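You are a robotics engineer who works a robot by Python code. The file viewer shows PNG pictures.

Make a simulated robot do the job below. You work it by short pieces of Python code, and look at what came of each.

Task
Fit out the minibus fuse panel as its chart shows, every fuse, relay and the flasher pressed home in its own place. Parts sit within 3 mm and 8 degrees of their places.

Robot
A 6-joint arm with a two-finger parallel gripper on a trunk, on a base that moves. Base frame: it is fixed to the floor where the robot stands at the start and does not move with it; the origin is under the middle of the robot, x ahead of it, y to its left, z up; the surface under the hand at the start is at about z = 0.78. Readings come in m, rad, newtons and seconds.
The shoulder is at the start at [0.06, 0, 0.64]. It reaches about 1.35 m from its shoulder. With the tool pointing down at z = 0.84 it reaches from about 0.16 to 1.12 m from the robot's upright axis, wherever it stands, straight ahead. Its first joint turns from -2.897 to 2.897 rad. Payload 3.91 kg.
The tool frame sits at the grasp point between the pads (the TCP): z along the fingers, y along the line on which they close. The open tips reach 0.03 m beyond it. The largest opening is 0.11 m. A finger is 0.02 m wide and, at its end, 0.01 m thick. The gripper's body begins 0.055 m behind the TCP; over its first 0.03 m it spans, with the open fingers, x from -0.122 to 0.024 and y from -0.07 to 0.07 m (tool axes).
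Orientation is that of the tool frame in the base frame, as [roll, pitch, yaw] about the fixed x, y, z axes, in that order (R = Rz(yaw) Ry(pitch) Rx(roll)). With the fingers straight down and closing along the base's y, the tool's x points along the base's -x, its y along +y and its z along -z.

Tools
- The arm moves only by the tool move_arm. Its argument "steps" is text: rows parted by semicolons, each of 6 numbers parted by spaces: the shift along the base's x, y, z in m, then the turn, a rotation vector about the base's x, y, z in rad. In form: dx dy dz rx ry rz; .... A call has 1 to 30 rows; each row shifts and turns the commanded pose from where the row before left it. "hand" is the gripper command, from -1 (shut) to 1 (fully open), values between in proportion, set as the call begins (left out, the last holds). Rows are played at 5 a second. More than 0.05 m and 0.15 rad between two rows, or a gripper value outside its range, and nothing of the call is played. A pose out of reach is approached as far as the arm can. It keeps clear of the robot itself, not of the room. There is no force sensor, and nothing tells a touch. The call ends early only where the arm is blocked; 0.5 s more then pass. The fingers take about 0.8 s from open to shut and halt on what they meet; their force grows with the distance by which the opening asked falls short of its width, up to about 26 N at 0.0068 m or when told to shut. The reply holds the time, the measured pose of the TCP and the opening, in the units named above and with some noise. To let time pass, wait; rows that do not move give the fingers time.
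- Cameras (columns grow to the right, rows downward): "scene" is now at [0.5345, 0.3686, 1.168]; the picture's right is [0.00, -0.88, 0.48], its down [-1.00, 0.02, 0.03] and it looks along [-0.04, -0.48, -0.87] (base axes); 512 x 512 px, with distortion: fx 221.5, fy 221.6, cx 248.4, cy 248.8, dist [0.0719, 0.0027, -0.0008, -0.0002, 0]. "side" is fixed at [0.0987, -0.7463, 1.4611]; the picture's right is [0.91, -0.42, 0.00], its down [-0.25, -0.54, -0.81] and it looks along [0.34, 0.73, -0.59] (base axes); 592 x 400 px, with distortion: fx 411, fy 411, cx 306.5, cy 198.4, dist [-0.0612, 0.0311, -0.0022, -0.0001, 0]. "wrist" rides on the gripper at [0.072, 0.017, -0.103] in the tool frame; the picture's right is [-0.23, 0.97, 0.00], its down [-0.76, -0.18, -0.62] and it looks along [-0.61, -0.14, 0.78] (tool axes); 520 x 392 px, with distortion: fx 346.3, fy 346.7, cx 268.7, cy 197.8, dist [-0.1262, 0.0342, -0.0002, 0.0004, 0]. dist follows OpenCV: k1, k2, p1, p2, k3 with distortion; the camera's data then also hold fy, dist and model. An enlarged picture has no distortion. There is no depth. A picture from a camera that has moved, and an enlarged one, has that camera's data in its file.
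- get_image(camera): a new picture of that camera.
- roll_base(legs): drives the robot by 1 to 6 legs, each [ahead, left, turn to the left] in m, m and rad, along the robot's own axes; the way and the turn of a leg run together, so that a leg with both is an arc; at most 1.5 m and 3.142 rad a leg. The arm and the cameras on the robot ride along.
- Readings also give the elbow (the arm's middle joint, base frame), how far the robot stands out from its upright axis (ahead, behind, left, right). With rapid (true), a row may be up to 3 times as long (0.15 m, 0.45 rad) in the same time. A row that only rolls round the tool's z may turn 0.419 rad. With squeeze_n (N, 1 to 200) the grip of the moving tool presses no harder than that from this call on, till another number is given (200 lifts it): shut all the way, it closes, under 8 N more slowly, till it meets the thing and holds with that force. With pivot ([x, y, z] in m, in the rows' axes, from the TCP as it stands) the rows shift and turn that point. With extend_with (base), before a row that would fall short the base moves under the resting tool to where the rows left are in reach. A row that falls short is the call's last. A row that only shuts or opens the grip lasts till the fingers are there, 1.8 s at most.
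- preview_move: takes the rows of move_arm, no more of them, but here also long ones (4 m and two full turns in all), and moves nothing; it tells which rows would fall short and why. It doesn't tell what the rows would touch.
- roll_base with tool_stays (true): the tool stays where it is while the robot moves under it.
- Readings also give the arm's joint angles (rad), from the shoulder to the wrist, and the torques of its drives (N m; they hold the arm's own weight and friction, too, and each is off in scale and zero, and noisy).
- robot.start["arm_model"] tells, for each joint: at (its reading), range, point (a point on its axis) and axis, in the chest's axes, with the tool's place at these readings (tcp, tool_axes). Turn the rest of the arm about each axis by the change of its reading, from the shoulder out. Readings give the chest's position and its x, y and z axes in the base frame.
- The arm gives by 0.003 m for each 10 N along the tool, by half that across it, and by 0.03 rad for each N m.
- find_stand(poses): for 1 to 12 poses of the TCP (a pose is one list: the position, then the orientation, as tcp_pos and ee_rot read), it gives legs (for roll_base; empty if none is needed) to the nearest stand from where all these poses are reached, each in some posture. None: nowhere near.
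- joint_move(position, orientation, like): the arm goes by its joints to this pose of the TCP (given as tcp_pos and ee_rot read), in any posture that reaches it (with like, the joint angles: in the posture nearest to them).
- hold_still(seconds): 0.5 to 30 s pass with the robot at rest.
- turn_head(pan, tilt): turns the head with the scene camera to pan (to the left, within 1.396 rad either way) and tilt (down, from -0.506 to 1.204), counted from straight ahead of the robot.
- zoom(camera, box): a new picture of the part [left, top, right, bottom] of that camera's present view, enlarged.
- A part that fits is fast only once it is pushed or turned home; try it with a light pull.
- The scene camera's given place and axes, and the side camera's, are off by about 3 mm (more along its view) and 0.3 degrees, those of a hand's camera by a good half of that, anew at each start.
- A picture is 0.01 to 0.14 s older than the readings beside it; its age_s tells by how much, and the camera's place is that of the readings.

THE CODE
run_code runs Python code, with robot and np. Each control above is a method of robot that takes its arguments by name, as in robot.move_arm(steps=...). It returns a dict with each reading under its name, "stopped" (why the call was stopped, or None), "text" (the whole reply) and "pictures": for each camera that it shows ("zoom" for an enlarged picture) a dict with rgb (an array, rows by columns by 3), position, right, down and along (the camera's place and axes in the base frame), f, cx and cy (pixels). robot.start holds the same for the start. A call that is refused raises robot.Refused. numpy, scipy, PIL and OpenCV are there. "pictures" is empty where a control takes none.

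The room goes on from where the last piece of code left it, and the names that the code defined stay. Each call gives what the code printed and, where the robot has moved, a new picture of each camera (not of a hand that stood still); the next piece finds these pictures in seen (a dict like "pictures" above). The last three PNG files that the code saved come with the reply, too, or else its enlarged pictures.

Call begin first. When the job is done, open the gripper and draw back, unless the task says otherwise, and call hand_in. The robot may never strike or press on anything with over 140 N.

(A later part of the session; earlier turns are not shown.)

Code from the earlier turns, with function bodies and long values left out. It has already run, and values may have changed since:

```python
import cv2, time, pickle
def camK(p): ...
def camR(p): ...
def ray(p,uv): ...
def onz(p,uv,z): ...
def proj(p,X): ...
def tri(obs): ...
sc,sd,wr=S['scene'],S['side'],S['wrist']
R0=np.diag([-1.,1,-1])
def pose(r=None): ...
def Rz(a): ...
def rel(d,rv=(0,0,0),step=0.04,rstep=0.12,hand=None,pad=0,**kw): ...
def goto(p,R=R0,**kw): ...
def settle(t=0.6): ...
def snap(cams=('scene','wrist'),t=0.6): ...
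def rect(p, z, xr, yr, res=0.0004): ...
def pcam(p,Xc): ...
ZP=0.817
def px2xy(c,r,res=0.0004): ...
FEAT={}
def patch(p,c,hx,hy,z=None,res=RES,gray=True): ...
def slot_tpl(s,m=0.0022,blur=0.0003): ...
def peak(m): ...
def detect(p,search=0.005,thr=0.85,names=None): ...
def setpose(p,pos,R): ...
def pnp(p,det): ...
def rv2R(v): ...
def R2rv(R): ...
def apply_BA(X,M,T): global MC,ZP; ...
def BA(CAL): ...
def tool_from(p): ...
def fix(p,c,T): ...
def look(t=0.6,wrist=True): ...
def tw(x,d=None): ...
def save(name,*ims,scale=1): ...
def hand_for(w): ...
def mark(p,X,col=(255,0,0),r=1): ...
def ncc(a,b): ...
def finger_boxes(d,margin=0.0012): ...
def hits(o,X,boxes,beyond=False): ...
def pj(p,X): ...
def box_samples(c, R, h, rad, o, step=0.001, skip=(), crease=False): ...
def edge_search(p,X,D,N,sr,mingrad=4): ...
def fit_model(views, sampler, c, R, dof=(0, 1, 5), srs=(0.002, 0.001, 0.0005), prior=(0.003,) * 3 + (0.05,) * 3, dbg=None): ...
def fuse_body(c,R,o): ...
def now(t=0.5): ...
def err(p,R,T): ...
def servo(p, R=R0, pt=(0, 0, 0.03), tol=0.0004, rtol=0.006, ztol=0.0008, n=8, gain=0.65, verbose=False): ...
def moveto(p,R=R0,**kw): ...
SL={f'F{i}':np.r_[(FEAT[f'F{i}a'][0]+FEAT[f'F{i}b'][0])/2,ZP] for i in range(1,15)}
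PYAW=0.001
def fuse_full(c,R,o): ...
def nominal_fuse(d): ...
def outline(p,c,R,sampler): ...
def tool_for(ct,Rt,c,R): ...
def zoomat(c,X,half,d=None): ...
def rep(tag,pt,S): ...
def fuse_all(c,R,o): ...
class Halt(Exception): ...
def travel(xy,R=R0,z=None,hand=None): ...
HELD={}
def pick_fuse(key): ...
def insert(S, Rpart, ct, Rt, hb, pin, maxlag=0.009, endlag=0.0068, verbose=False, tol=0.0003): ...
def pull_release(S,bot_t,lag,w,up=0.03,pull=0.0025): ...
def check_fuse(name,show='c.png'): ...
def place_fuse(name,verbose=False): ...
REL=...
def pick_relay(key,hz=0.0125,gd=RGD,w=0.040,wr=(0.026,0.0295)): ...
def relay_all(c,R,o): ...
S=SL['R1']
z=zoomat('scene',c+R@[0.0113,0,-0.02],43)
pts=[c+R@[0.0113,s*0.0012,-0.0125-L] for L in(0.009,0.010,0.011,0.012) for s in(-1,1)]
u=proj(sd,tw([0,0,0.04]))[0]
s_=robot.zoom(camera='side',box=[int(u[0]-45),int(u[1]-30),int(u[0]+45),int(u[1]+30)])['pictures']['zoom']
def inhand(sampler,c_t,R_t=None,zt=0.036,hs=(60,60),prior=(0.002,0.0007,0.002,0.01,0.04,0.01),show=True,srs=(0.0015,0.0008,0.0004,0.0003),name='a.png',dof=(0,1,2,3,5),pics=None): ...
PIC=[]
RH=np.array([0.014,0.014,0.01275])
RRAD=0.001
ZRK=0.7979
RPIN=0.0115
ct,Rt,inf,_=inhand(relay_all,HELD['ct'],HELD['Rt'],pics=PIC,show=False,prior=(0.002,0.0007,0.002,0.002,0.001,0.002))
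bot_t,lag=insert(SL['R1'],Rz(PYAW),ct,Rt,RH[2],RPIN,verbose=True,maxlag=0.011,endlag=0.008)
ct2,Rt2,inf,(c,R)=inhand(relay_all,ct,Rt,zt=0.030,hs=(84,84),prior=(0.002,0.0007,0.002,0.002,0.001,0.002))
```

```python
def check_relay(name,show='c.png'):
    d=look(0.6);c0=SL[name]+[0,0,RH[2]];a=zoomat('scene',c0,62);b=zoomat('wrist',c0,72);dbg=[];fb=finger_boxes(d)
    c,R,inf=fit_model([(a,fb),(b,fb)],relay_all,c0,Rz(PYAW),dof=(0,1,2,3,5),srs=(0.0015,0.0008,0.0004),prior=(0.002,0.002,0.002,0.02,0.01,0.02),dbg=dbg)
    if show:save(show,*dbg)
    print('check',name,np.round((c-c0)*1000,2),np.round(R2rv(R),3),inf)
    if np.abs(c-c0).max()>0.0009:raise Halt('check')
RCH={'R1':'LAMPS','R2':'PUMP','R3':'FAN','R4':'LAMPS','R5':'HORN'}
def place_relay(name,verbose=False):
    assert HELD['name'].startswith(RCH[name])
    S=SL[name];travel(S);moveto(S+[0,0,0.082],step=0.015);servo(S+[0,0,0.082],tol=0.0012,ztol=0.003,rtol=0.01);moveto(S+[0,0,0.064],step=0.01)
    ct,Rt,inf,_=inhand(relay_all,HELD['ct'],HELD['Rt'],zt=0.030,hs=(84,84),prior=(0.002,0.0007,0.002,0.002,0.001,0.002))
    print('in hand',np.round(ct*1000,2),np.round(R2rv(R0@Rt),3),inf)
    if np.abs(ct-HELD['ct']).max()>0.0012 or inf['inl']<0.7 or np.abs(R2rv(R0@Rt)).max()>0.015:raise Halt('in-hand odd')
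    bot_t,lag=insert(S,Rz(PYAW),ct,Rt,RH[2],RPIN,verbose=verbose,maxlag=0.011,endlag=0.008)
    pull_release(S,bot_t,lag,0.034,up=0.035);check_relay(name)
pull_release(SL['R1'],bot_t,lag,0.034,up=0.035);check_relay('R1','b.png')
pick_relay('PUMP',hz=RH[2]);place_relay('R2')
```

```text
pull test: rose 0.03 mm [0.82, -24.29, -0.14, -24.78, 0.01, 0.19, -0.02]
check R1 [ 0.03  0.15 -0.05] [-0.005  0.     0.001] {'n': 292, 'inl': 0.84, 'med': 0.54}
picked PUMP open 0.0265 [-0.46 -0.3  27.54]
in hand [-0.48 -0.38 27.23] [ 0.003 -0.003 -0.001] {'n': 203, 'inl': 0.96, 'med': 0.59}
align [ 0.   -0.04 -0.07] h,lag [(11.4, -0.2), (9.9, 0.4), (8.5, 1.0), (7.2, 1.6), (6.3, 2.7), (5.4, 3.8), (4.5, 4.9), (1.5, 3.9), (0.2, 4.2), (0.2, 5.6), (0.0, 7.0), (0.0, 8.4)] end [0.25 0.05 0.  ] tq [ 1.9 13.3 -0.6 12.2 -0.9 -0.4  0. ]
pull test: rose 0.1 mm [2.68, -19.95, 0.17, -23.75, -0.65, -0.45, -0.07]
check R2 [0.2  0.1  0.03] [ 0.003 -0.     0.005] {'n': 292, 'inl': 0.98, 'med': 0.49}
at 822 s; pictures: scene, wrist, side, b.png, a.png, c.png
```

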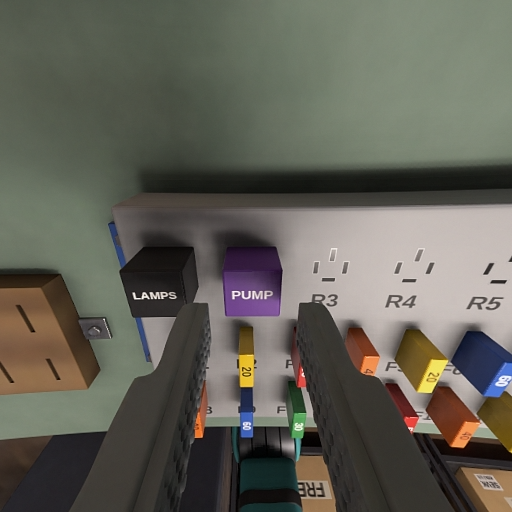

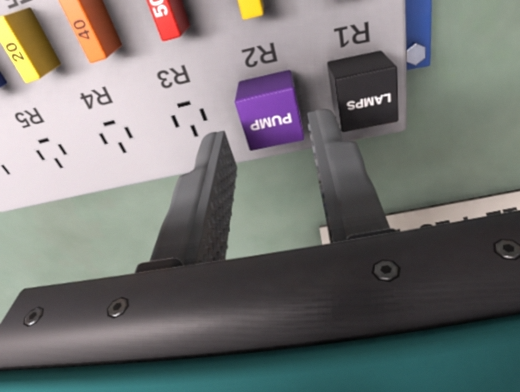

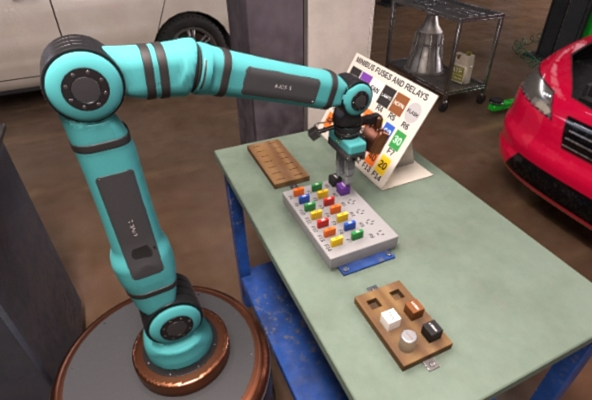

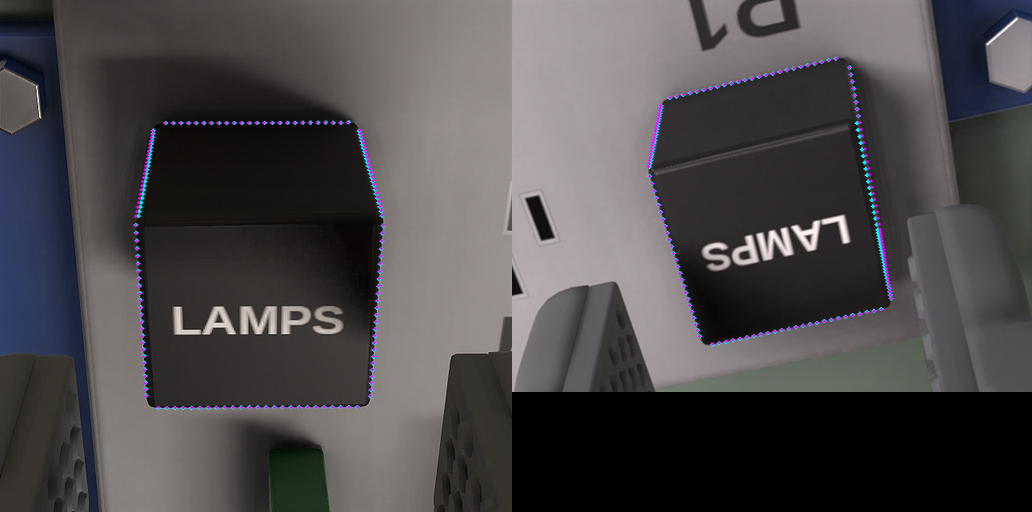

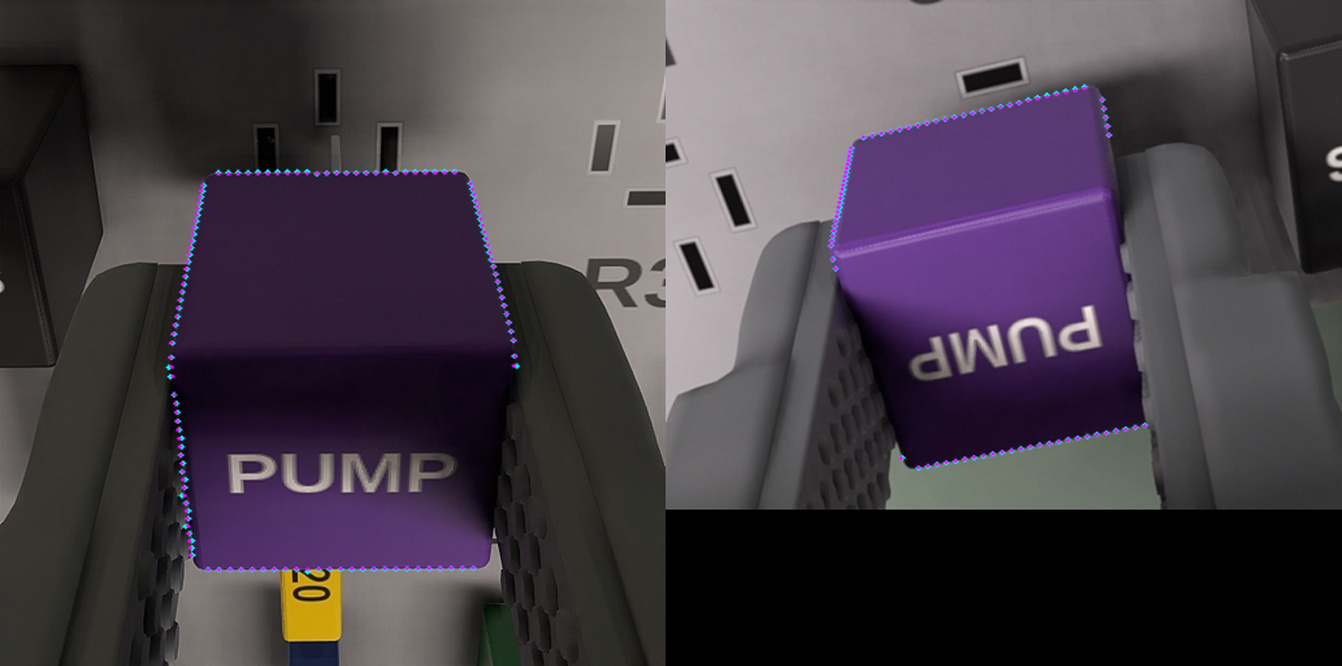

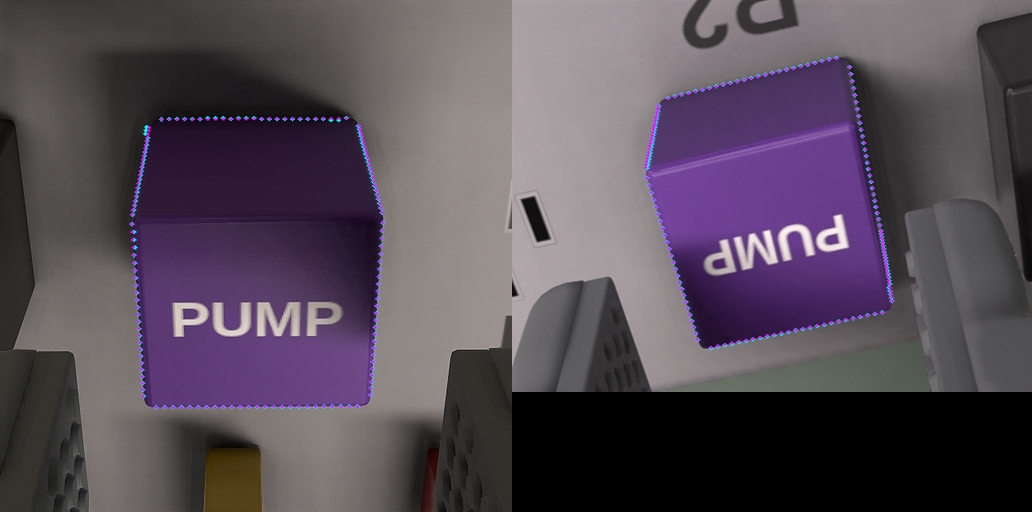

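```python
pick_relay('FAN',hz=RH[2],w=0.037);place_relay('R3')
pick_relay('LAMPS2',hz=RH[2],w=0.038);place_relay('R4')
pick_relay('HORN',hz=RH[2],w=0.038);place_relay('R5')
```

```text
picked FAN open 0.0268 [-0.03 -0.3  28.01]
in hand [ 0.01 -0.39 28.02] [ 0.003 -0.001  0.001] {'n': 205, 'inl': 0.97, 'med': 0.63}
align [-0.35 -0.14  0.38] h,lag [(10.9, -0.2), (9.3, 0.2), (8.3, 1.2), (7.1, 2.0), (6.3, 3.2), (5.2, 4.1), (4.5, 5.4), (1.9, 4.8), (0.3, 4.7), (0.1, 5.9), (0.1, 7.5), (0.0, 8.9)] end [0.11 0.07 0.04] tq [-0.6 11.6 -0.9 10.4 -0.2 -0.2  0. ]
pull test: rose 0.05 mm [2.12, -21.94, 0.37, -24.22, 0.08, 0.12, -0.05]
check R3 [ 0.07  0.11 -0.01] [ 0.001 -0.     0.001] {'n': 292, 'inl': 0.91, 'med': 0.34}
picked LAMPS2 open 0.027 [-0.41 -0.3  27.79]
in hand [-0.5  -0.39 27.79] [ 0.006 -0.002 -0.   ] {'n': 205, 'inl': 0.93, 'med': 0.46}
align [ 0.04  0.29 -0.79] h,lag [(11.2, -1.1), (10.1, -0.2), (9.1, 0.8), (7.7, 1.4), (6.4, 2.1), (5.6, 3.3), (4.7, 4.4), (1.7, 3.4), (0.4, 3.6), (0.2, 4.9), (0.2, 6.4), (0.2, 7.9), (0.1, 9.3)] end [0.13 0.19 0.06] tq [-1.1 12.4  0.4 12.7  0.6 -0.2 -0. ]
pull test: rose 0.09 mm [1.15, -20.47, -0.79, -24.29, -0.03, -0.57, -0.14]
check R4 [0.15 0.18 0.05] [-0.006  0.     0.002] {'n': 292, 'inl': 0.85, 'med': 0.49}
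picked HORN open 0.027 [-0.   -0.3  27.38]
in hand [-0.02 -0.39 27.4 ] [ 0.003 -0.001 -0.006] {'n': 212, 'inl': 0.97, 'med': 0.6}
align [ 0.21  0.19 -0.29] h,lag [(11.8, 0.0), (9.8, -0.0), (8.6, 0.8), (7.4, 1.7), (6.1, 2.3), (5.4, 3.6), (4.5, 4.7), (1.9, 4.1), (0.2, 3.9), (0.2, 5.4), (0.2, 6.9), (0.1, 8.3)] end [0.19 0.15 0.11] tq [-2.6 12.9 -0.4 11.1  0.9 -0.9 -0.1]
pull test: rose -0.02 mm [0.28, -22.85, 0.15, -22.45, 0.39, 0.39, -0.01]
check R5 [0.12 0.16 0.06] [-0.003  0.     0.005] {'n': 292, 'inl': 0.99, 'med': 0.35}
at 971 s; pictures: scene, wrist, side, a.png, c.png
```

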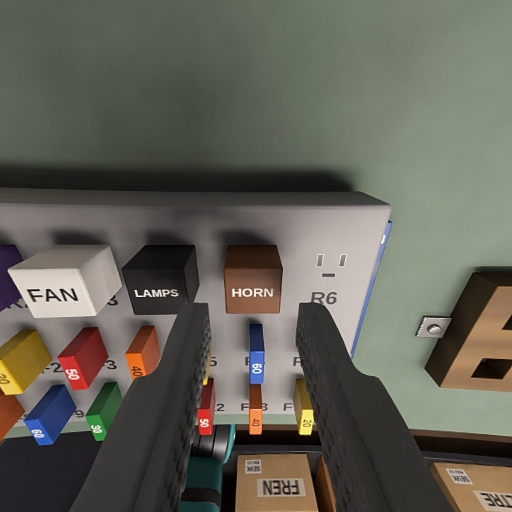

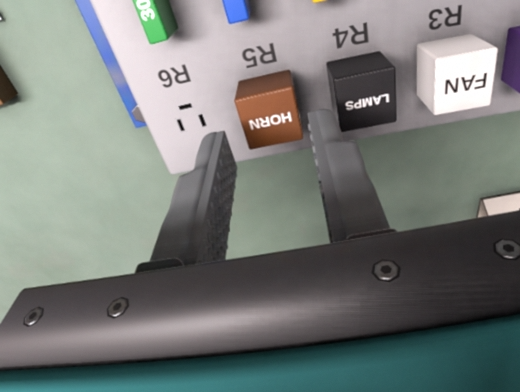

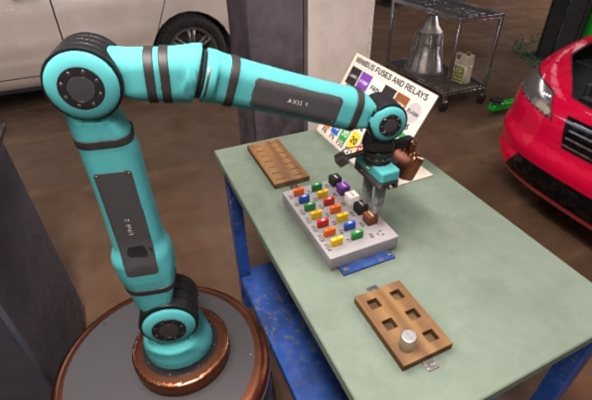

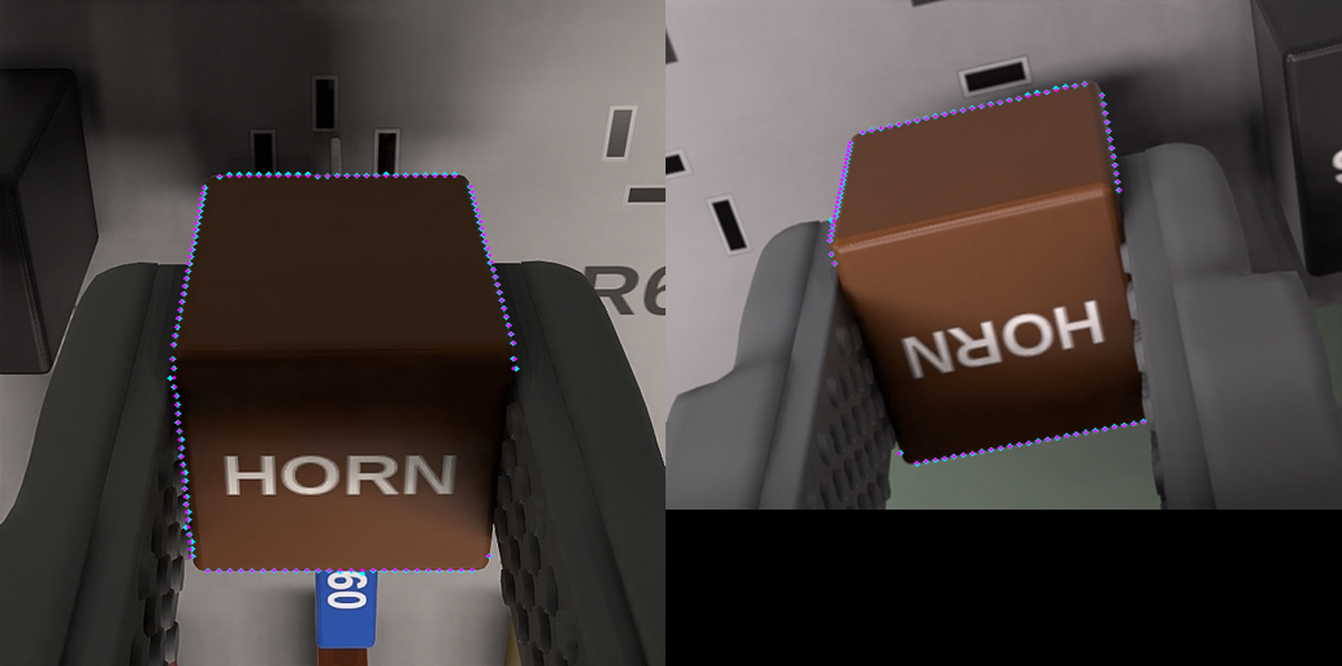

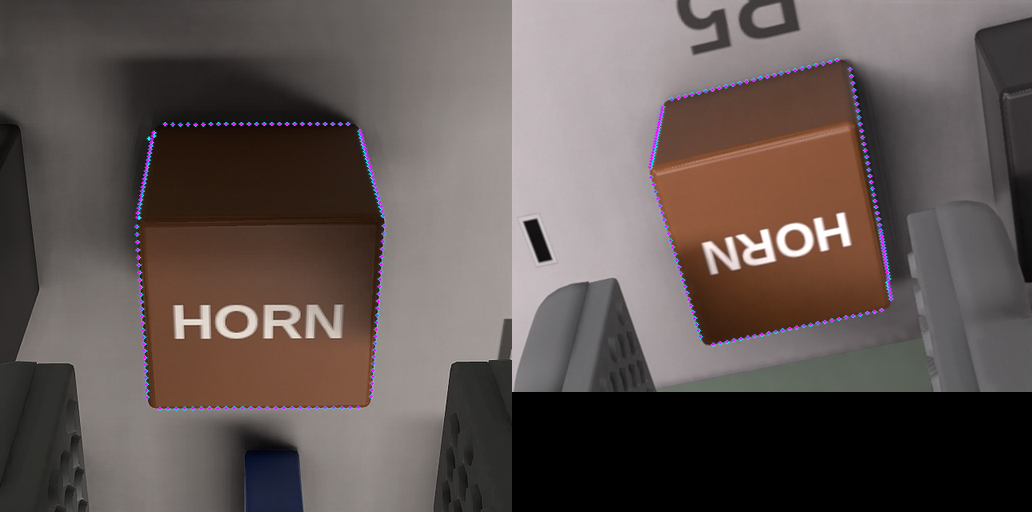

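```python
def cyl_samples(c,R,o,r,hz,rad):
    ol=(o-c)@R;ri=r-rad;hi=hz-rad;P=[];D=[];N=[]
    dd=np.hypot(*ol[:2]);a0=np.arctan2(ol[1],ol[0])
    if dd>r:
        for s in(-1,1):
            a=a0+s*np.arccos(r/dd);n=np.array([np.cos(a),np.sin(a),0])
            for z in np.arange(-hi+0.001,hi-0.001,0.001):P.append(n*r+[0,0,z]);D.append([0,0,1]);N.append(n)
    for sz in(-1,1):
        for a in np.arange(0,2*np.pi,0.06):
            n=np.array([np.cos(a),np.sin(a),0]);q=n*ri+[0,0,sz*hi];e=np.array([-n[1],n[0],0])
            vs=(ol-q)@n>0;vc=(ol[2]-q[2])*sz>0
            if vs==vc:continue
            m=np.cross(e,q-ol);m/=np.linalg.norm(m)
            if m@(n+[0,0,sz])<0:m=-m
            P.append(q+rad*m);D.append(e);N.append(m)
    return np.array(P),np.array(D,float),np.array(N)
travel(REL['FLASH'],hand=hand_for(0.05));moveto([*REL['FLASH'],0.88],step=0.02)
d=look(0.8);c0=np.r_[REL['FLASH'],ZRK+0.017];a=zoomat('scene',c0,66);b=zoomat('wrist',c0,76);fb=finger_boxes(d)
for r_ in(0.0145,0.015,0.0155):
  for rad in(0.001,0.002):
    c,R,inf=fit_model([(a,fb),(b,fb)],lambda c,R,o:cyl_samples(c,R,o,r_,0.0169,rad),c0,np.eye(3),dof=(0,1,2),srs=(0.0015,0.0008,0.0004));print(r_,rad,c,inf)
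save('a.png',a,b,scale=1.4)
save('b.png',*[np.clip(patch(p,REL['FLASH'],0.018,0.018,0.8317,res=0.00006,gray=False)[0],0,255) for p in(a,b)])
```

```text
0.0145 0.001 [ 0.4524 -0.4193  0.8129] {'n': 247, 'inl': 0.7, 'med': 1.08}
0.0145 0.002 [ 0.4526 -0.4193  0.8134] {'n': 229, 'inl': 0.71, 'med': 1.11}
0.015 0.001 [ 0.4525 -0.4198  0.8132] {'n': 313, 'inl': 0.89, 'med': 0.49}
0.015 0.002 [ 0.4525 -0.4198  0.8139] {'n': 288, 'inl': 0.9, 'med': 0.57}
0.0155 0.001 [ 0.4524 -0.4203  0.8128] {'n': 167, 'inl': 0.75, 'med': 0.74}
0.0155 0.002 [ 0.4529 -0.4203  0.8127] {'n': 179, 'inl': 0.79, 'med': 0.84}
at 977 s; pictures: scene, wrist, side, a.png, b.png
```

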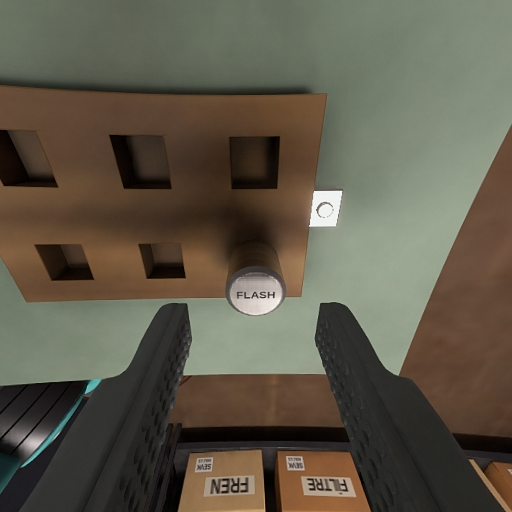

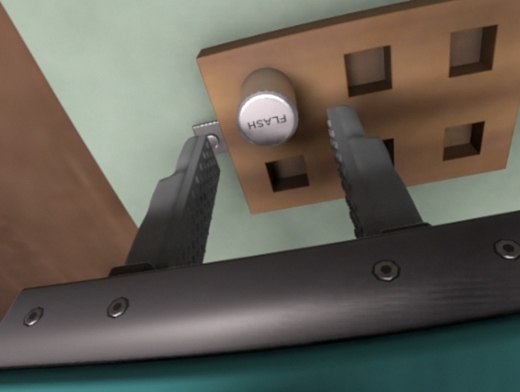

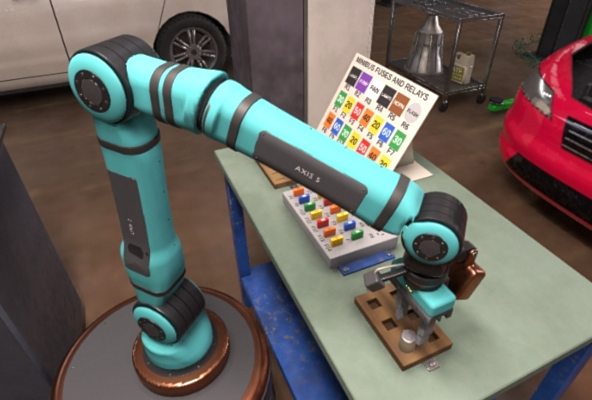

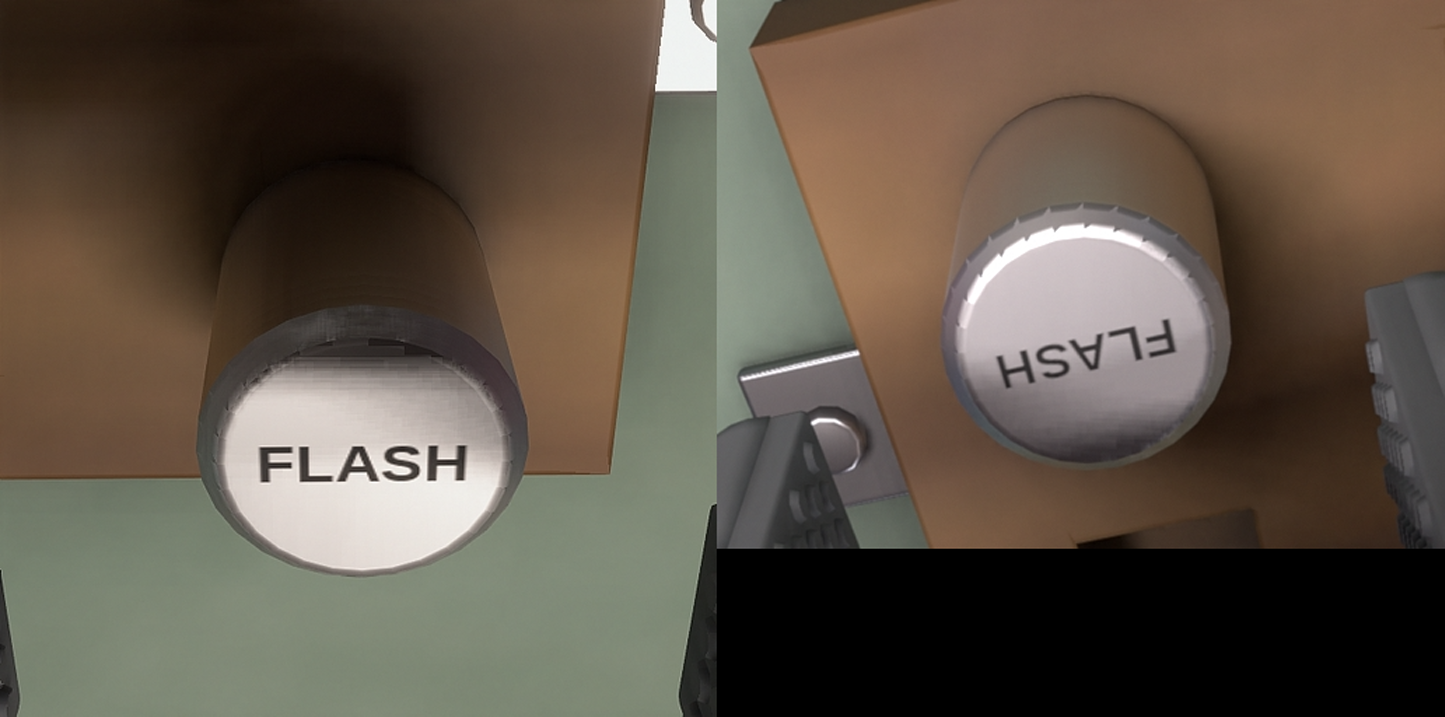

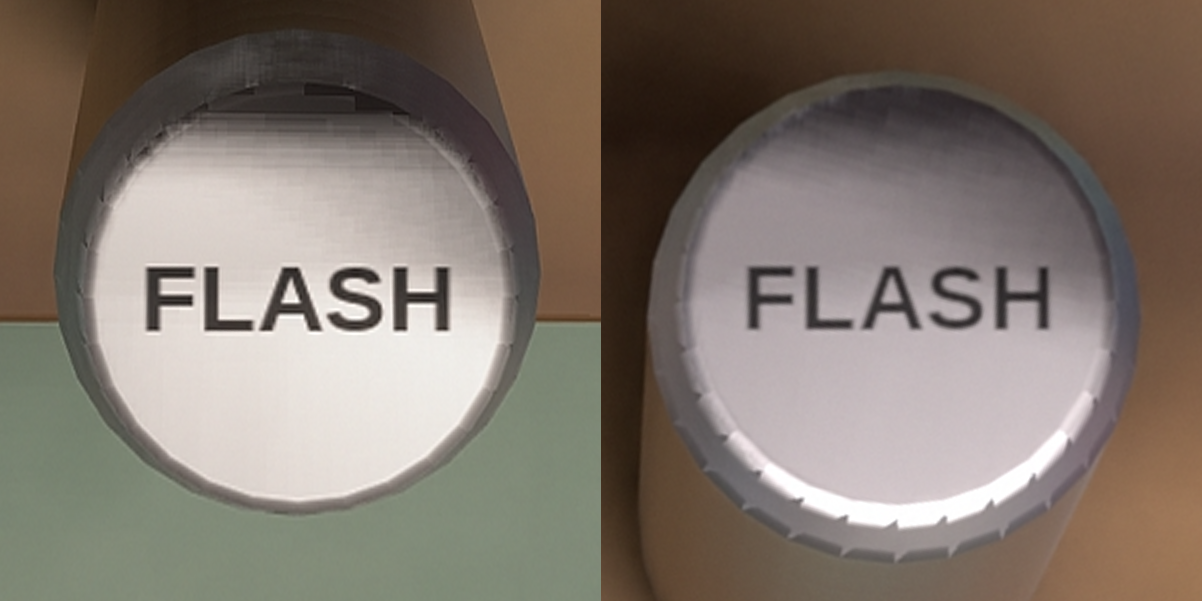

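```python
FLH=0.01685;REL['FLASH']=(0.4525,-0.4198)
TXT=patch(b,REL['FLASH'],0.0035,0.0105,0.8317,res=0.0001)[0]
pick_relay('FLASH',hz=FLH,gd=0.019,w=0.042,wr=(0.027,0.0315))
travel([0.4525,-0.4198],z=0.96)
d=look(0.8)
u=proj(sd,tw([0,0,0.04]))[0];s1=robot.zoom(camera='side',box=[int(u[0]-48),int(u[1]-33),int(u[0]+48),int(u[1]+33)])['pictures']['zoom']
moveto([0.45,-0.42,1.0],rv2R([-0.75,0,0])@R0,rstep=0.06);d=look(0.8)
u=proj(sd,tw([0,0,0.04]))[0];s2=robot.zoom(camera='side',box=[int(u[0]-48),int(u[1]-33),int(u[0]+48),int(u[1]+33)])['pictures']['zoom']
s2=dict(s2);o=0.45*(s2['f']/sd['f']-1);s2['cx']+=o;s2['cy']+=o
save('a.png',s1,s2,scale=1.3)
```

```text
picked FLASH open 0.0285 [ 0.5  -0.3  28.29]
at 996 s; pictures: scene, wrist, side, a.png
```

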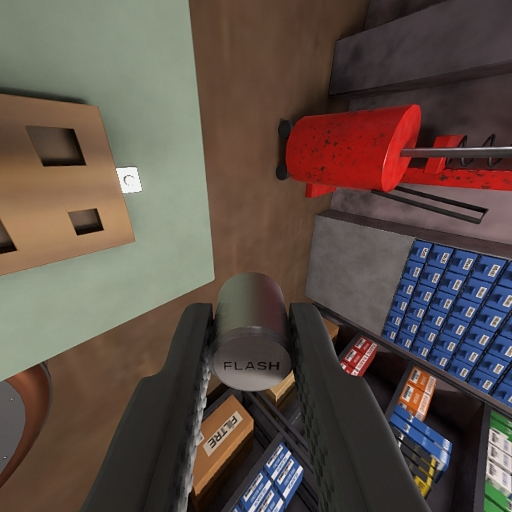

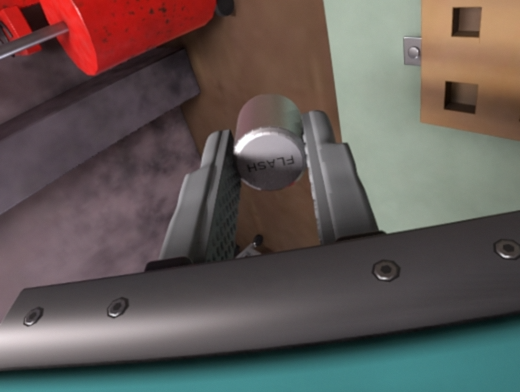

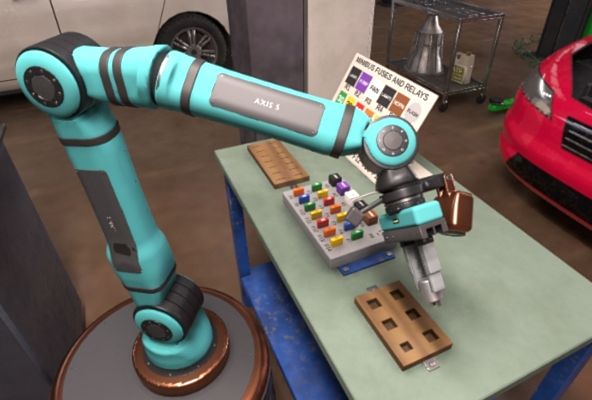

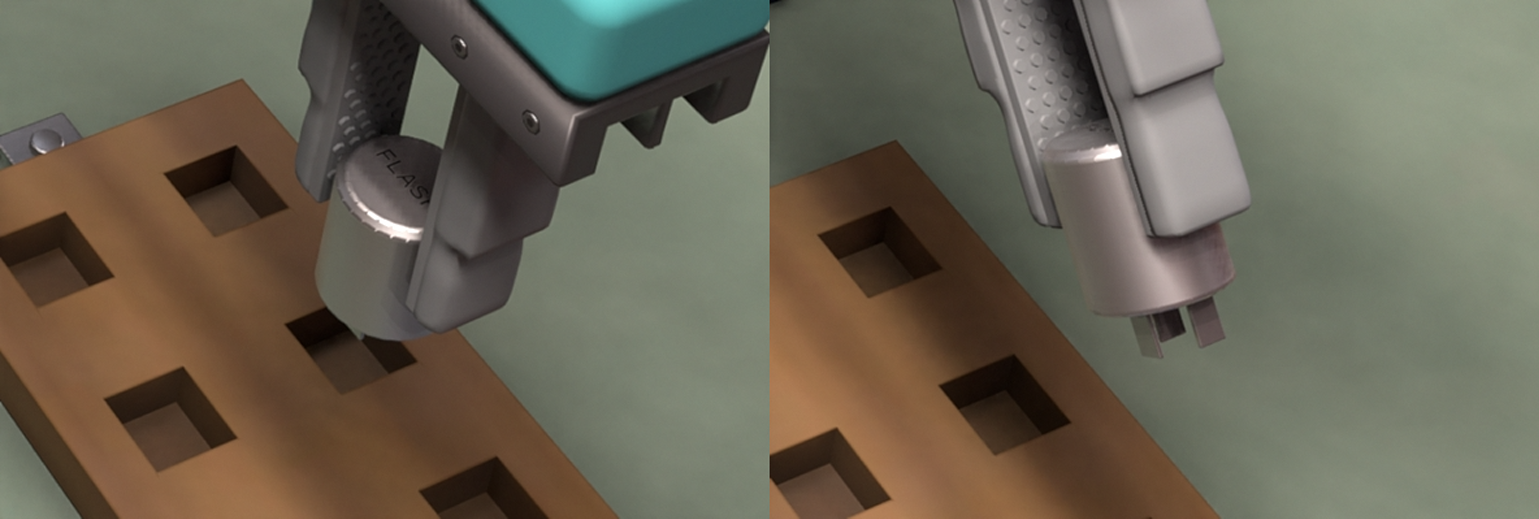

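```python
def fl_samples(c,R,o):
    P1,D1,N1=cyl_samples(c,R,o,0.01495,FLH,0.0008);P2,D2,N2=cyl_samples(c,R,o,0.01495,FLH,0.004)
    m1=P1[:,2]<FLH-0.005;m2=(P2[:,2]>FLH-0.005)&(D2[:,2]==0)
    return np.r_[P1[m1],P2[m2]],np.r_[D1[m1],D2[m2]],np.r_[N1[m1],N2[m2]]
ct,Rt,inf,(c,R)=inhand(fl_samples,HELD['ct'],HELD['Rt'],zt=0.030,hs=(84,84),dof=(0,1,2),prior=(0.002,0.0007,0.002,0.002,0.001,0.002))
print(np.round(ct*1000,2),inf)
d=PIC[0];fb=finger_boxes(d)
# side camera: shift the model across the view only
cs,_,inf2=fit_model([(s2,fb)],fl_samples,c,R,dof=(0,1,2),srs=(0.005,0.003,0.0015,0.0008),prior=(0.004,)*6);print(cs-c,inf2)
K_=3;big=cv2.resize(s2['rgb'],None,fx=K_,fy=K_,interpolation=cv2.INTER_CUBIC)
def line(X):
    u=(pj(s2,cs+np.array(X)@R.T)+0.5)*K_-0.5;cv2.polylines(big,[np.round(u*16).astype(np.int32)],False,(255,255,0),1,cv2.LINE_AA,4)
for nm in 'lrb':
    o=FEAT['R6'+nm][0]-SL['R6'][:2];e=np.array([0.00315,0]) if nm!='b' else np.array([0,0.00315]);print(nm,o)
    line([[*(o-e),-FLH],[*(o-e),-FLH-RPIN],[*(o+e),-FLH-RPIN],[*(o+e),-FLH]])
for u in (pj(s2,cs+fl_samples(cs,R,s2['position'])[0]@R.T)+0.5)*K_-0.5:cv2.circle(big,(int(u[0]),int(u[1])),1,(0,255,255),-1)
u=(pj(s2,cs)[0]*K_).astype(int);save('b.png',big[u[1]-280:u[1]+400,u[0]-300:u[0]+350],scale=1.3)
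```

```text
[ 0.15  0.52 27.69] {'n': 190, 'inl': 0.77, 'med': 0.78}
[ 0.0009  0.0009 -0.0028] {'n': 82, 'inl': 0.73, 'med': 0.76}
l [0.0035 0.0065]
r [ 0.0035 -0.0065]
b [-0.0066  0.    ]
at 997 s; pictures: scene, wrist, side, a.png, b.png
```

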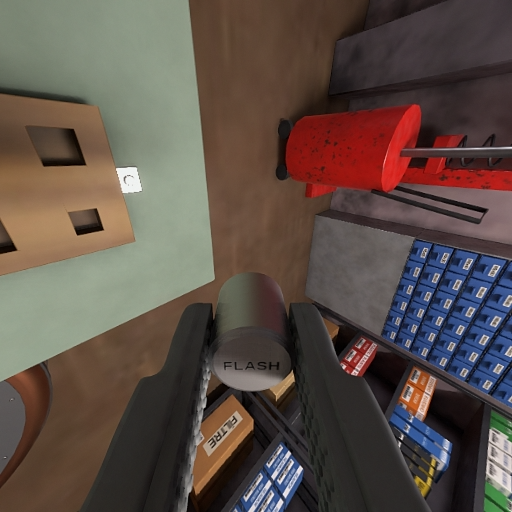

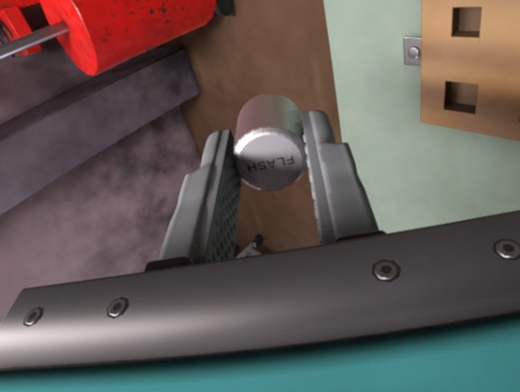

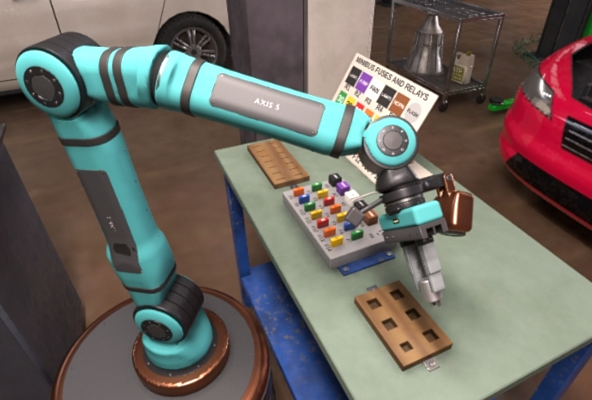

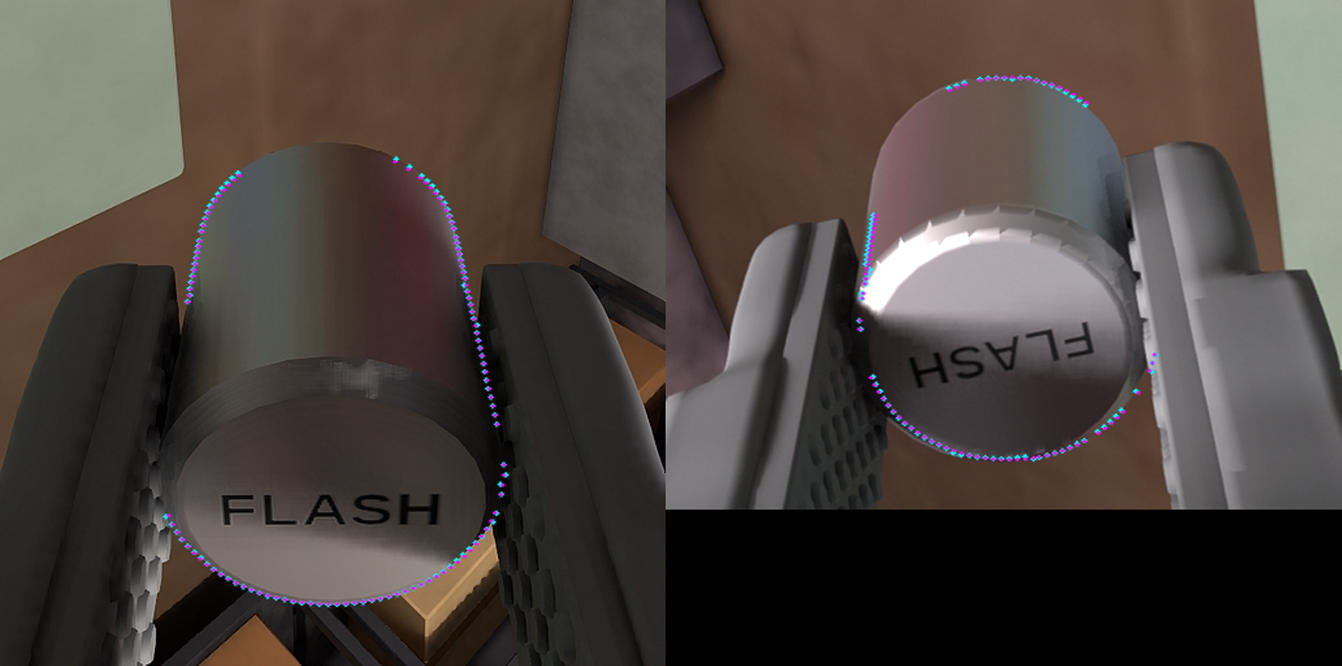

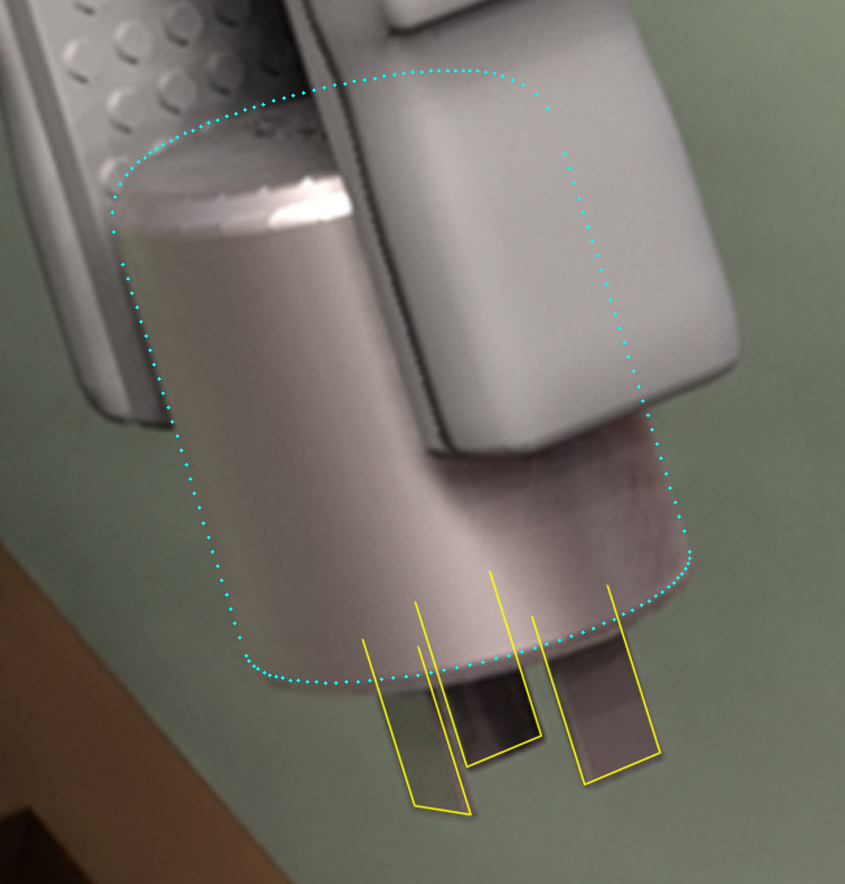

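```python
moveto([0.47,-0.38,0.97],R0,rstep=0.06)
S=SL['R6'];travel(S,z=0.945);moveto(S+[0,0,0.087],step=0.015);servo(S+[0,0,0.087],tol=0.0012,ztol=0.003,rtol=0.008);moveto(S+[0,0,0.068],step=0.01)
ct,Rt,inf,(c,R)=inhand(fl_samples,HELD['ct'],HELD['Rt'],zt=0.030,hs=(86,84),dof=(0,1,2),prior=(0.002,0.002,0.002,0.002,0.001,0.002))
print(np.round(ct*1000,2),inf)
ct_,Rt_,inf,_=inhand(fl_samples,ct,Rt,pics=PIC,dof=(0,1,2,3,4),prior=(0.002,0.002,0.002,0.05,0.05,0.002),show=False);print(np.round(ct_*1000,2),R2rv(R0@Rt_),inf)
def label_fit(pics,top):
    obs=[];yaws=[]
    for p in pics:
        im=patch(p,top[:2],0.006,0.013,top[2],res=0.0001)[0];hp=lambda x:np.log(x+8)-cv2.GaussianBlur(np.log(x+8),(0,0),8)
        best=[]
        for an in np.arange(-4,4.01,0.25):
            Tm=cv2.warpAffine(hp(TXT),cv2.getRotationMatrix2D((TXT.shape[1]//2,TXT.shape[0]//2),an,1),TXT.shape[::-1])
            pk=peak(cv2.matchTemplate(hp(im),Tm,cv2.TM_CCOEFF_NORMED))
            if pk:best.append((pk[2],an,pk))
        sc_,an,pk=max(best);X=np.r_[top[:2]-np.array(pk[:2])*0.0001,top[2]];obs.append((p,pj(p,X)[0]));yaws.append((an,round(float(sc_),2)))
    return tri(obs),yaws
top=c+R@[0,0,FLH+0.0001];(Xl,e_),yw=label_fit(PIC[1:],top);print('label vs model top',(Xl-top)*1000,e_,yw,'model yaw deg',np.degrees(R2rv(R)[2]))
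```

```text
[ 0.14 -0.47 28.57] {'n': 268, 'inl': 0.88, 'med': 0.59}
[ 0.09 -0.48 28.6 ] [0.0015 0.0044 0.    ] {'n': 267, 'inl': 0.88, 'med': 0.64}
label vs model top [0.0836 0.0368 0.4031] [array([-0.4, -0.1]), array([-0.4,  0.1])] [(-0.25, 0.95), (0.25, 0.93)] model yaw deg -0.11862545827341756
at 1006 s; pictures: scene, wrist, side, a.png
```

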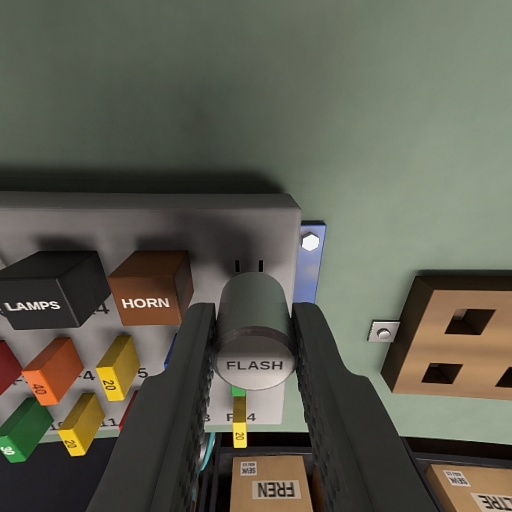

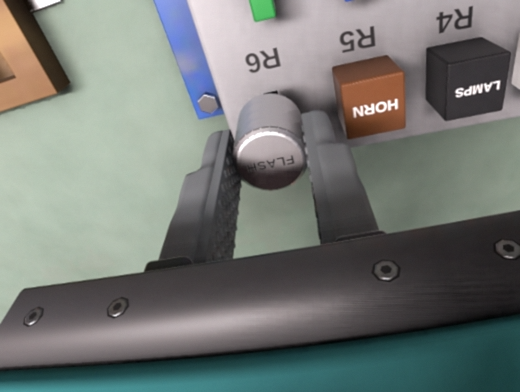

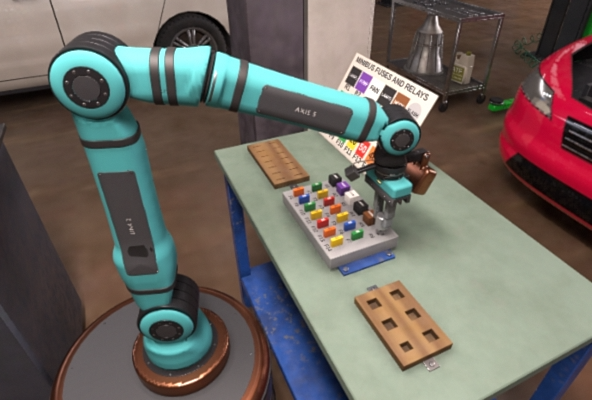

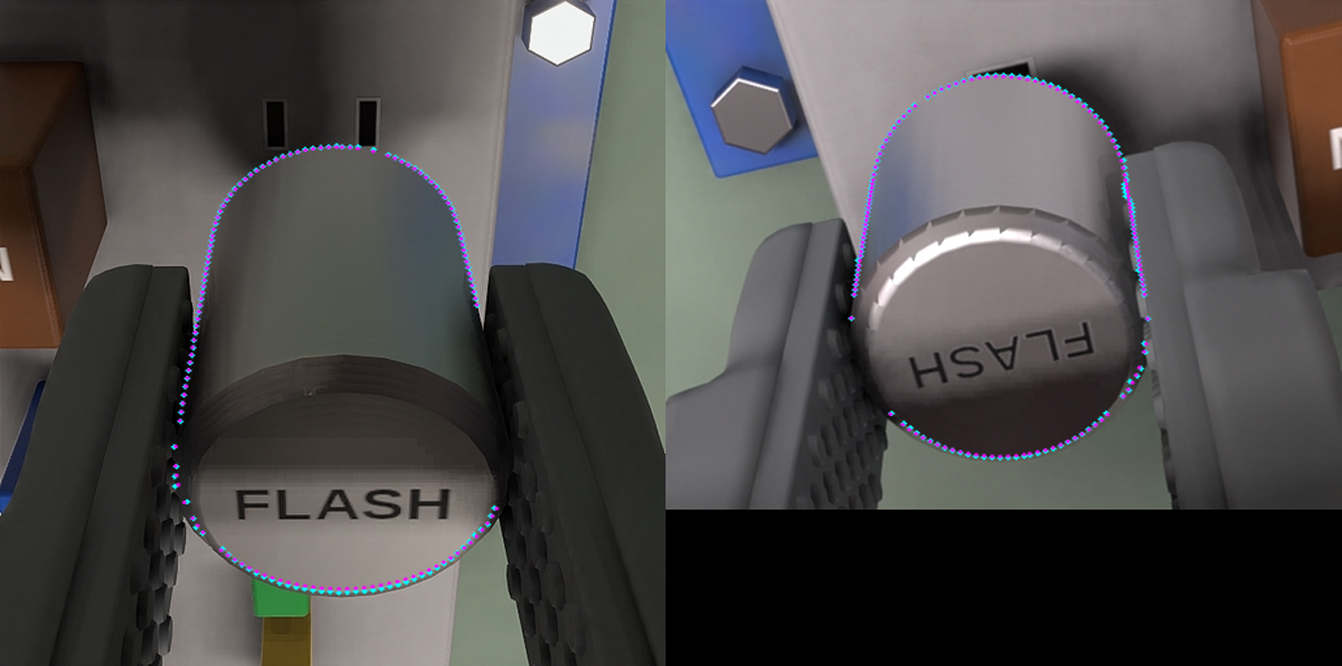

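```python
d=PIC[0]
for cam in('scene','wrist'):
    det=detect(d[cam],0.0015,0.85,names=[k for k in FEAT if k.startswith('R6') or k.startswith('LR')])
    print(cam,{k:np.round((onz(d[cam],det[k],ZP)[0,:2]-FEAT[k][0])*1000,2) for k in det})
ct=ct+[0.00003,0,-0.0002]
bot_t,lag=insert(SL['R6'],Rz(PYAW),ct,Rt,FLH,RPIN,verbose=True,maxlag=0.011,endlag=0.008)
ct2,Rt2,inf,(c,R)=inhand(fl_samples,ct,Rt,zt=0.030,hs=(86,84),dof=(0,1,2),prior=(0.002,0.002,0.002,0.002,0.001,0.002))
top=c+R@[0,0,FLH+0.0001];(Xl,e_),yw=label_fit(PIC[1:],top)
print(np.round(ct2*1000,2),inf,'label over socket',(Xl-SL['R6'])*1000,yw)
```

```text
scene {'R6l': array([0.26, 0.05]), 'R6r': array([0.11, 0.12])}
wrist {'LR4': array([0.09, 0.11]), 'LR5': array([0.07, 0.1 ]), 'LR6': array([0.09, 0.07])}
[ 0.46  0.27 11.8 ] 0.6 [ 1.9 -2.9 -3.1] [-0.6 -1.2  0.4  0.6  0.2 -0.1 -0.1]
[ 0.26 -0.02  9.6 ] 0.4 [ 2.  -2.9 -3.1] [-0.4 -0.1  0.3 -0.1 -0.   0.1  0. ]
[ 0.06 -0.12  7.4 ] 0.2 [ 2.  -2.9 -3. ] [-0.5 -1.1  1.2 -0.1 -0.1  0.   0. ]
[0.29 0.33 6.42] 1.22 [ 1.   0.4 -3.5] [-1.4  0.8  0.1  0.2  0.3 -0.4  0.1]
[ 0.35 -0.02  4.11] 0.91 [ 2.  -2.8 -3. ] [-0.2 -1.5  0.1  0.3  0.1 -0.1  0.1]
[0.18 0.29 1.89] 0.68 [ 0.8 -3.1 -3.2] [-0.9  0.1  0.8  0.8  0.1  0.   0. ]
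[0.29 0.34 0.08] 0.88 [ 0.1 -3.2 -3.3] [-1.6 -0.2  0.2  1.8  0.3  0.1  0.1]
[0.27 0.16 0.19] 2.99 [ 0.5 -3.  -3.2] [-1.4  2.9  0.8  3.5  0.5  0.2  0. ]
[0.3  0.15 0.17] 4.47 [ 1.6 -3.3 -3.1] [-0.6  5.8  0.5  6.  -0.   0.   0.1]
[0.3  0.17 0.16] 5.96 [ 1.8 -3.4 -3.1] [ 0.1  9.   0.2  8.6 -0.3 -0.2  0. ]
[0.26 0.16 0.18] 7.48 [ 1.7 -1.7 -3.2] [-0.3 10.7  0.9  8.8  0.1 -1.2  0.2]
[0.25 0.15 0.19] 8.99 [ 1.5 -1.5 -3.2] [-1.1 12.9  0.2  9.3  0.3 -1.5 -0.1]
align [ 0.21 -0.2   0.3 ] h,lag [(11.8, 0.6), (9.6, 0.4), (7.4, 0.2), (6.4, 1.2), (4.1, 0.9), (1.9, 0.7), (0.1, 0.9), (0.2, 3.0), (0.2, 4.5), (0.2, 6.0), (0.2, 7.5), (0.2, 9.0)] end [0.25 0.15 0.19] tq [-1.1 12.9  0.2  9.3  0.3 -1.5 -0.1]
[ 0.17 -0.46 28.44] {'n': 270, 'inl': 0.9, 'med': 0.68} label over socket [ 0.3266  0.1169 34.2234] [(0.0, 0.95), (0.0, 0.94)]
at 1030 s; pictures: scene, wrist, side, a.png
```

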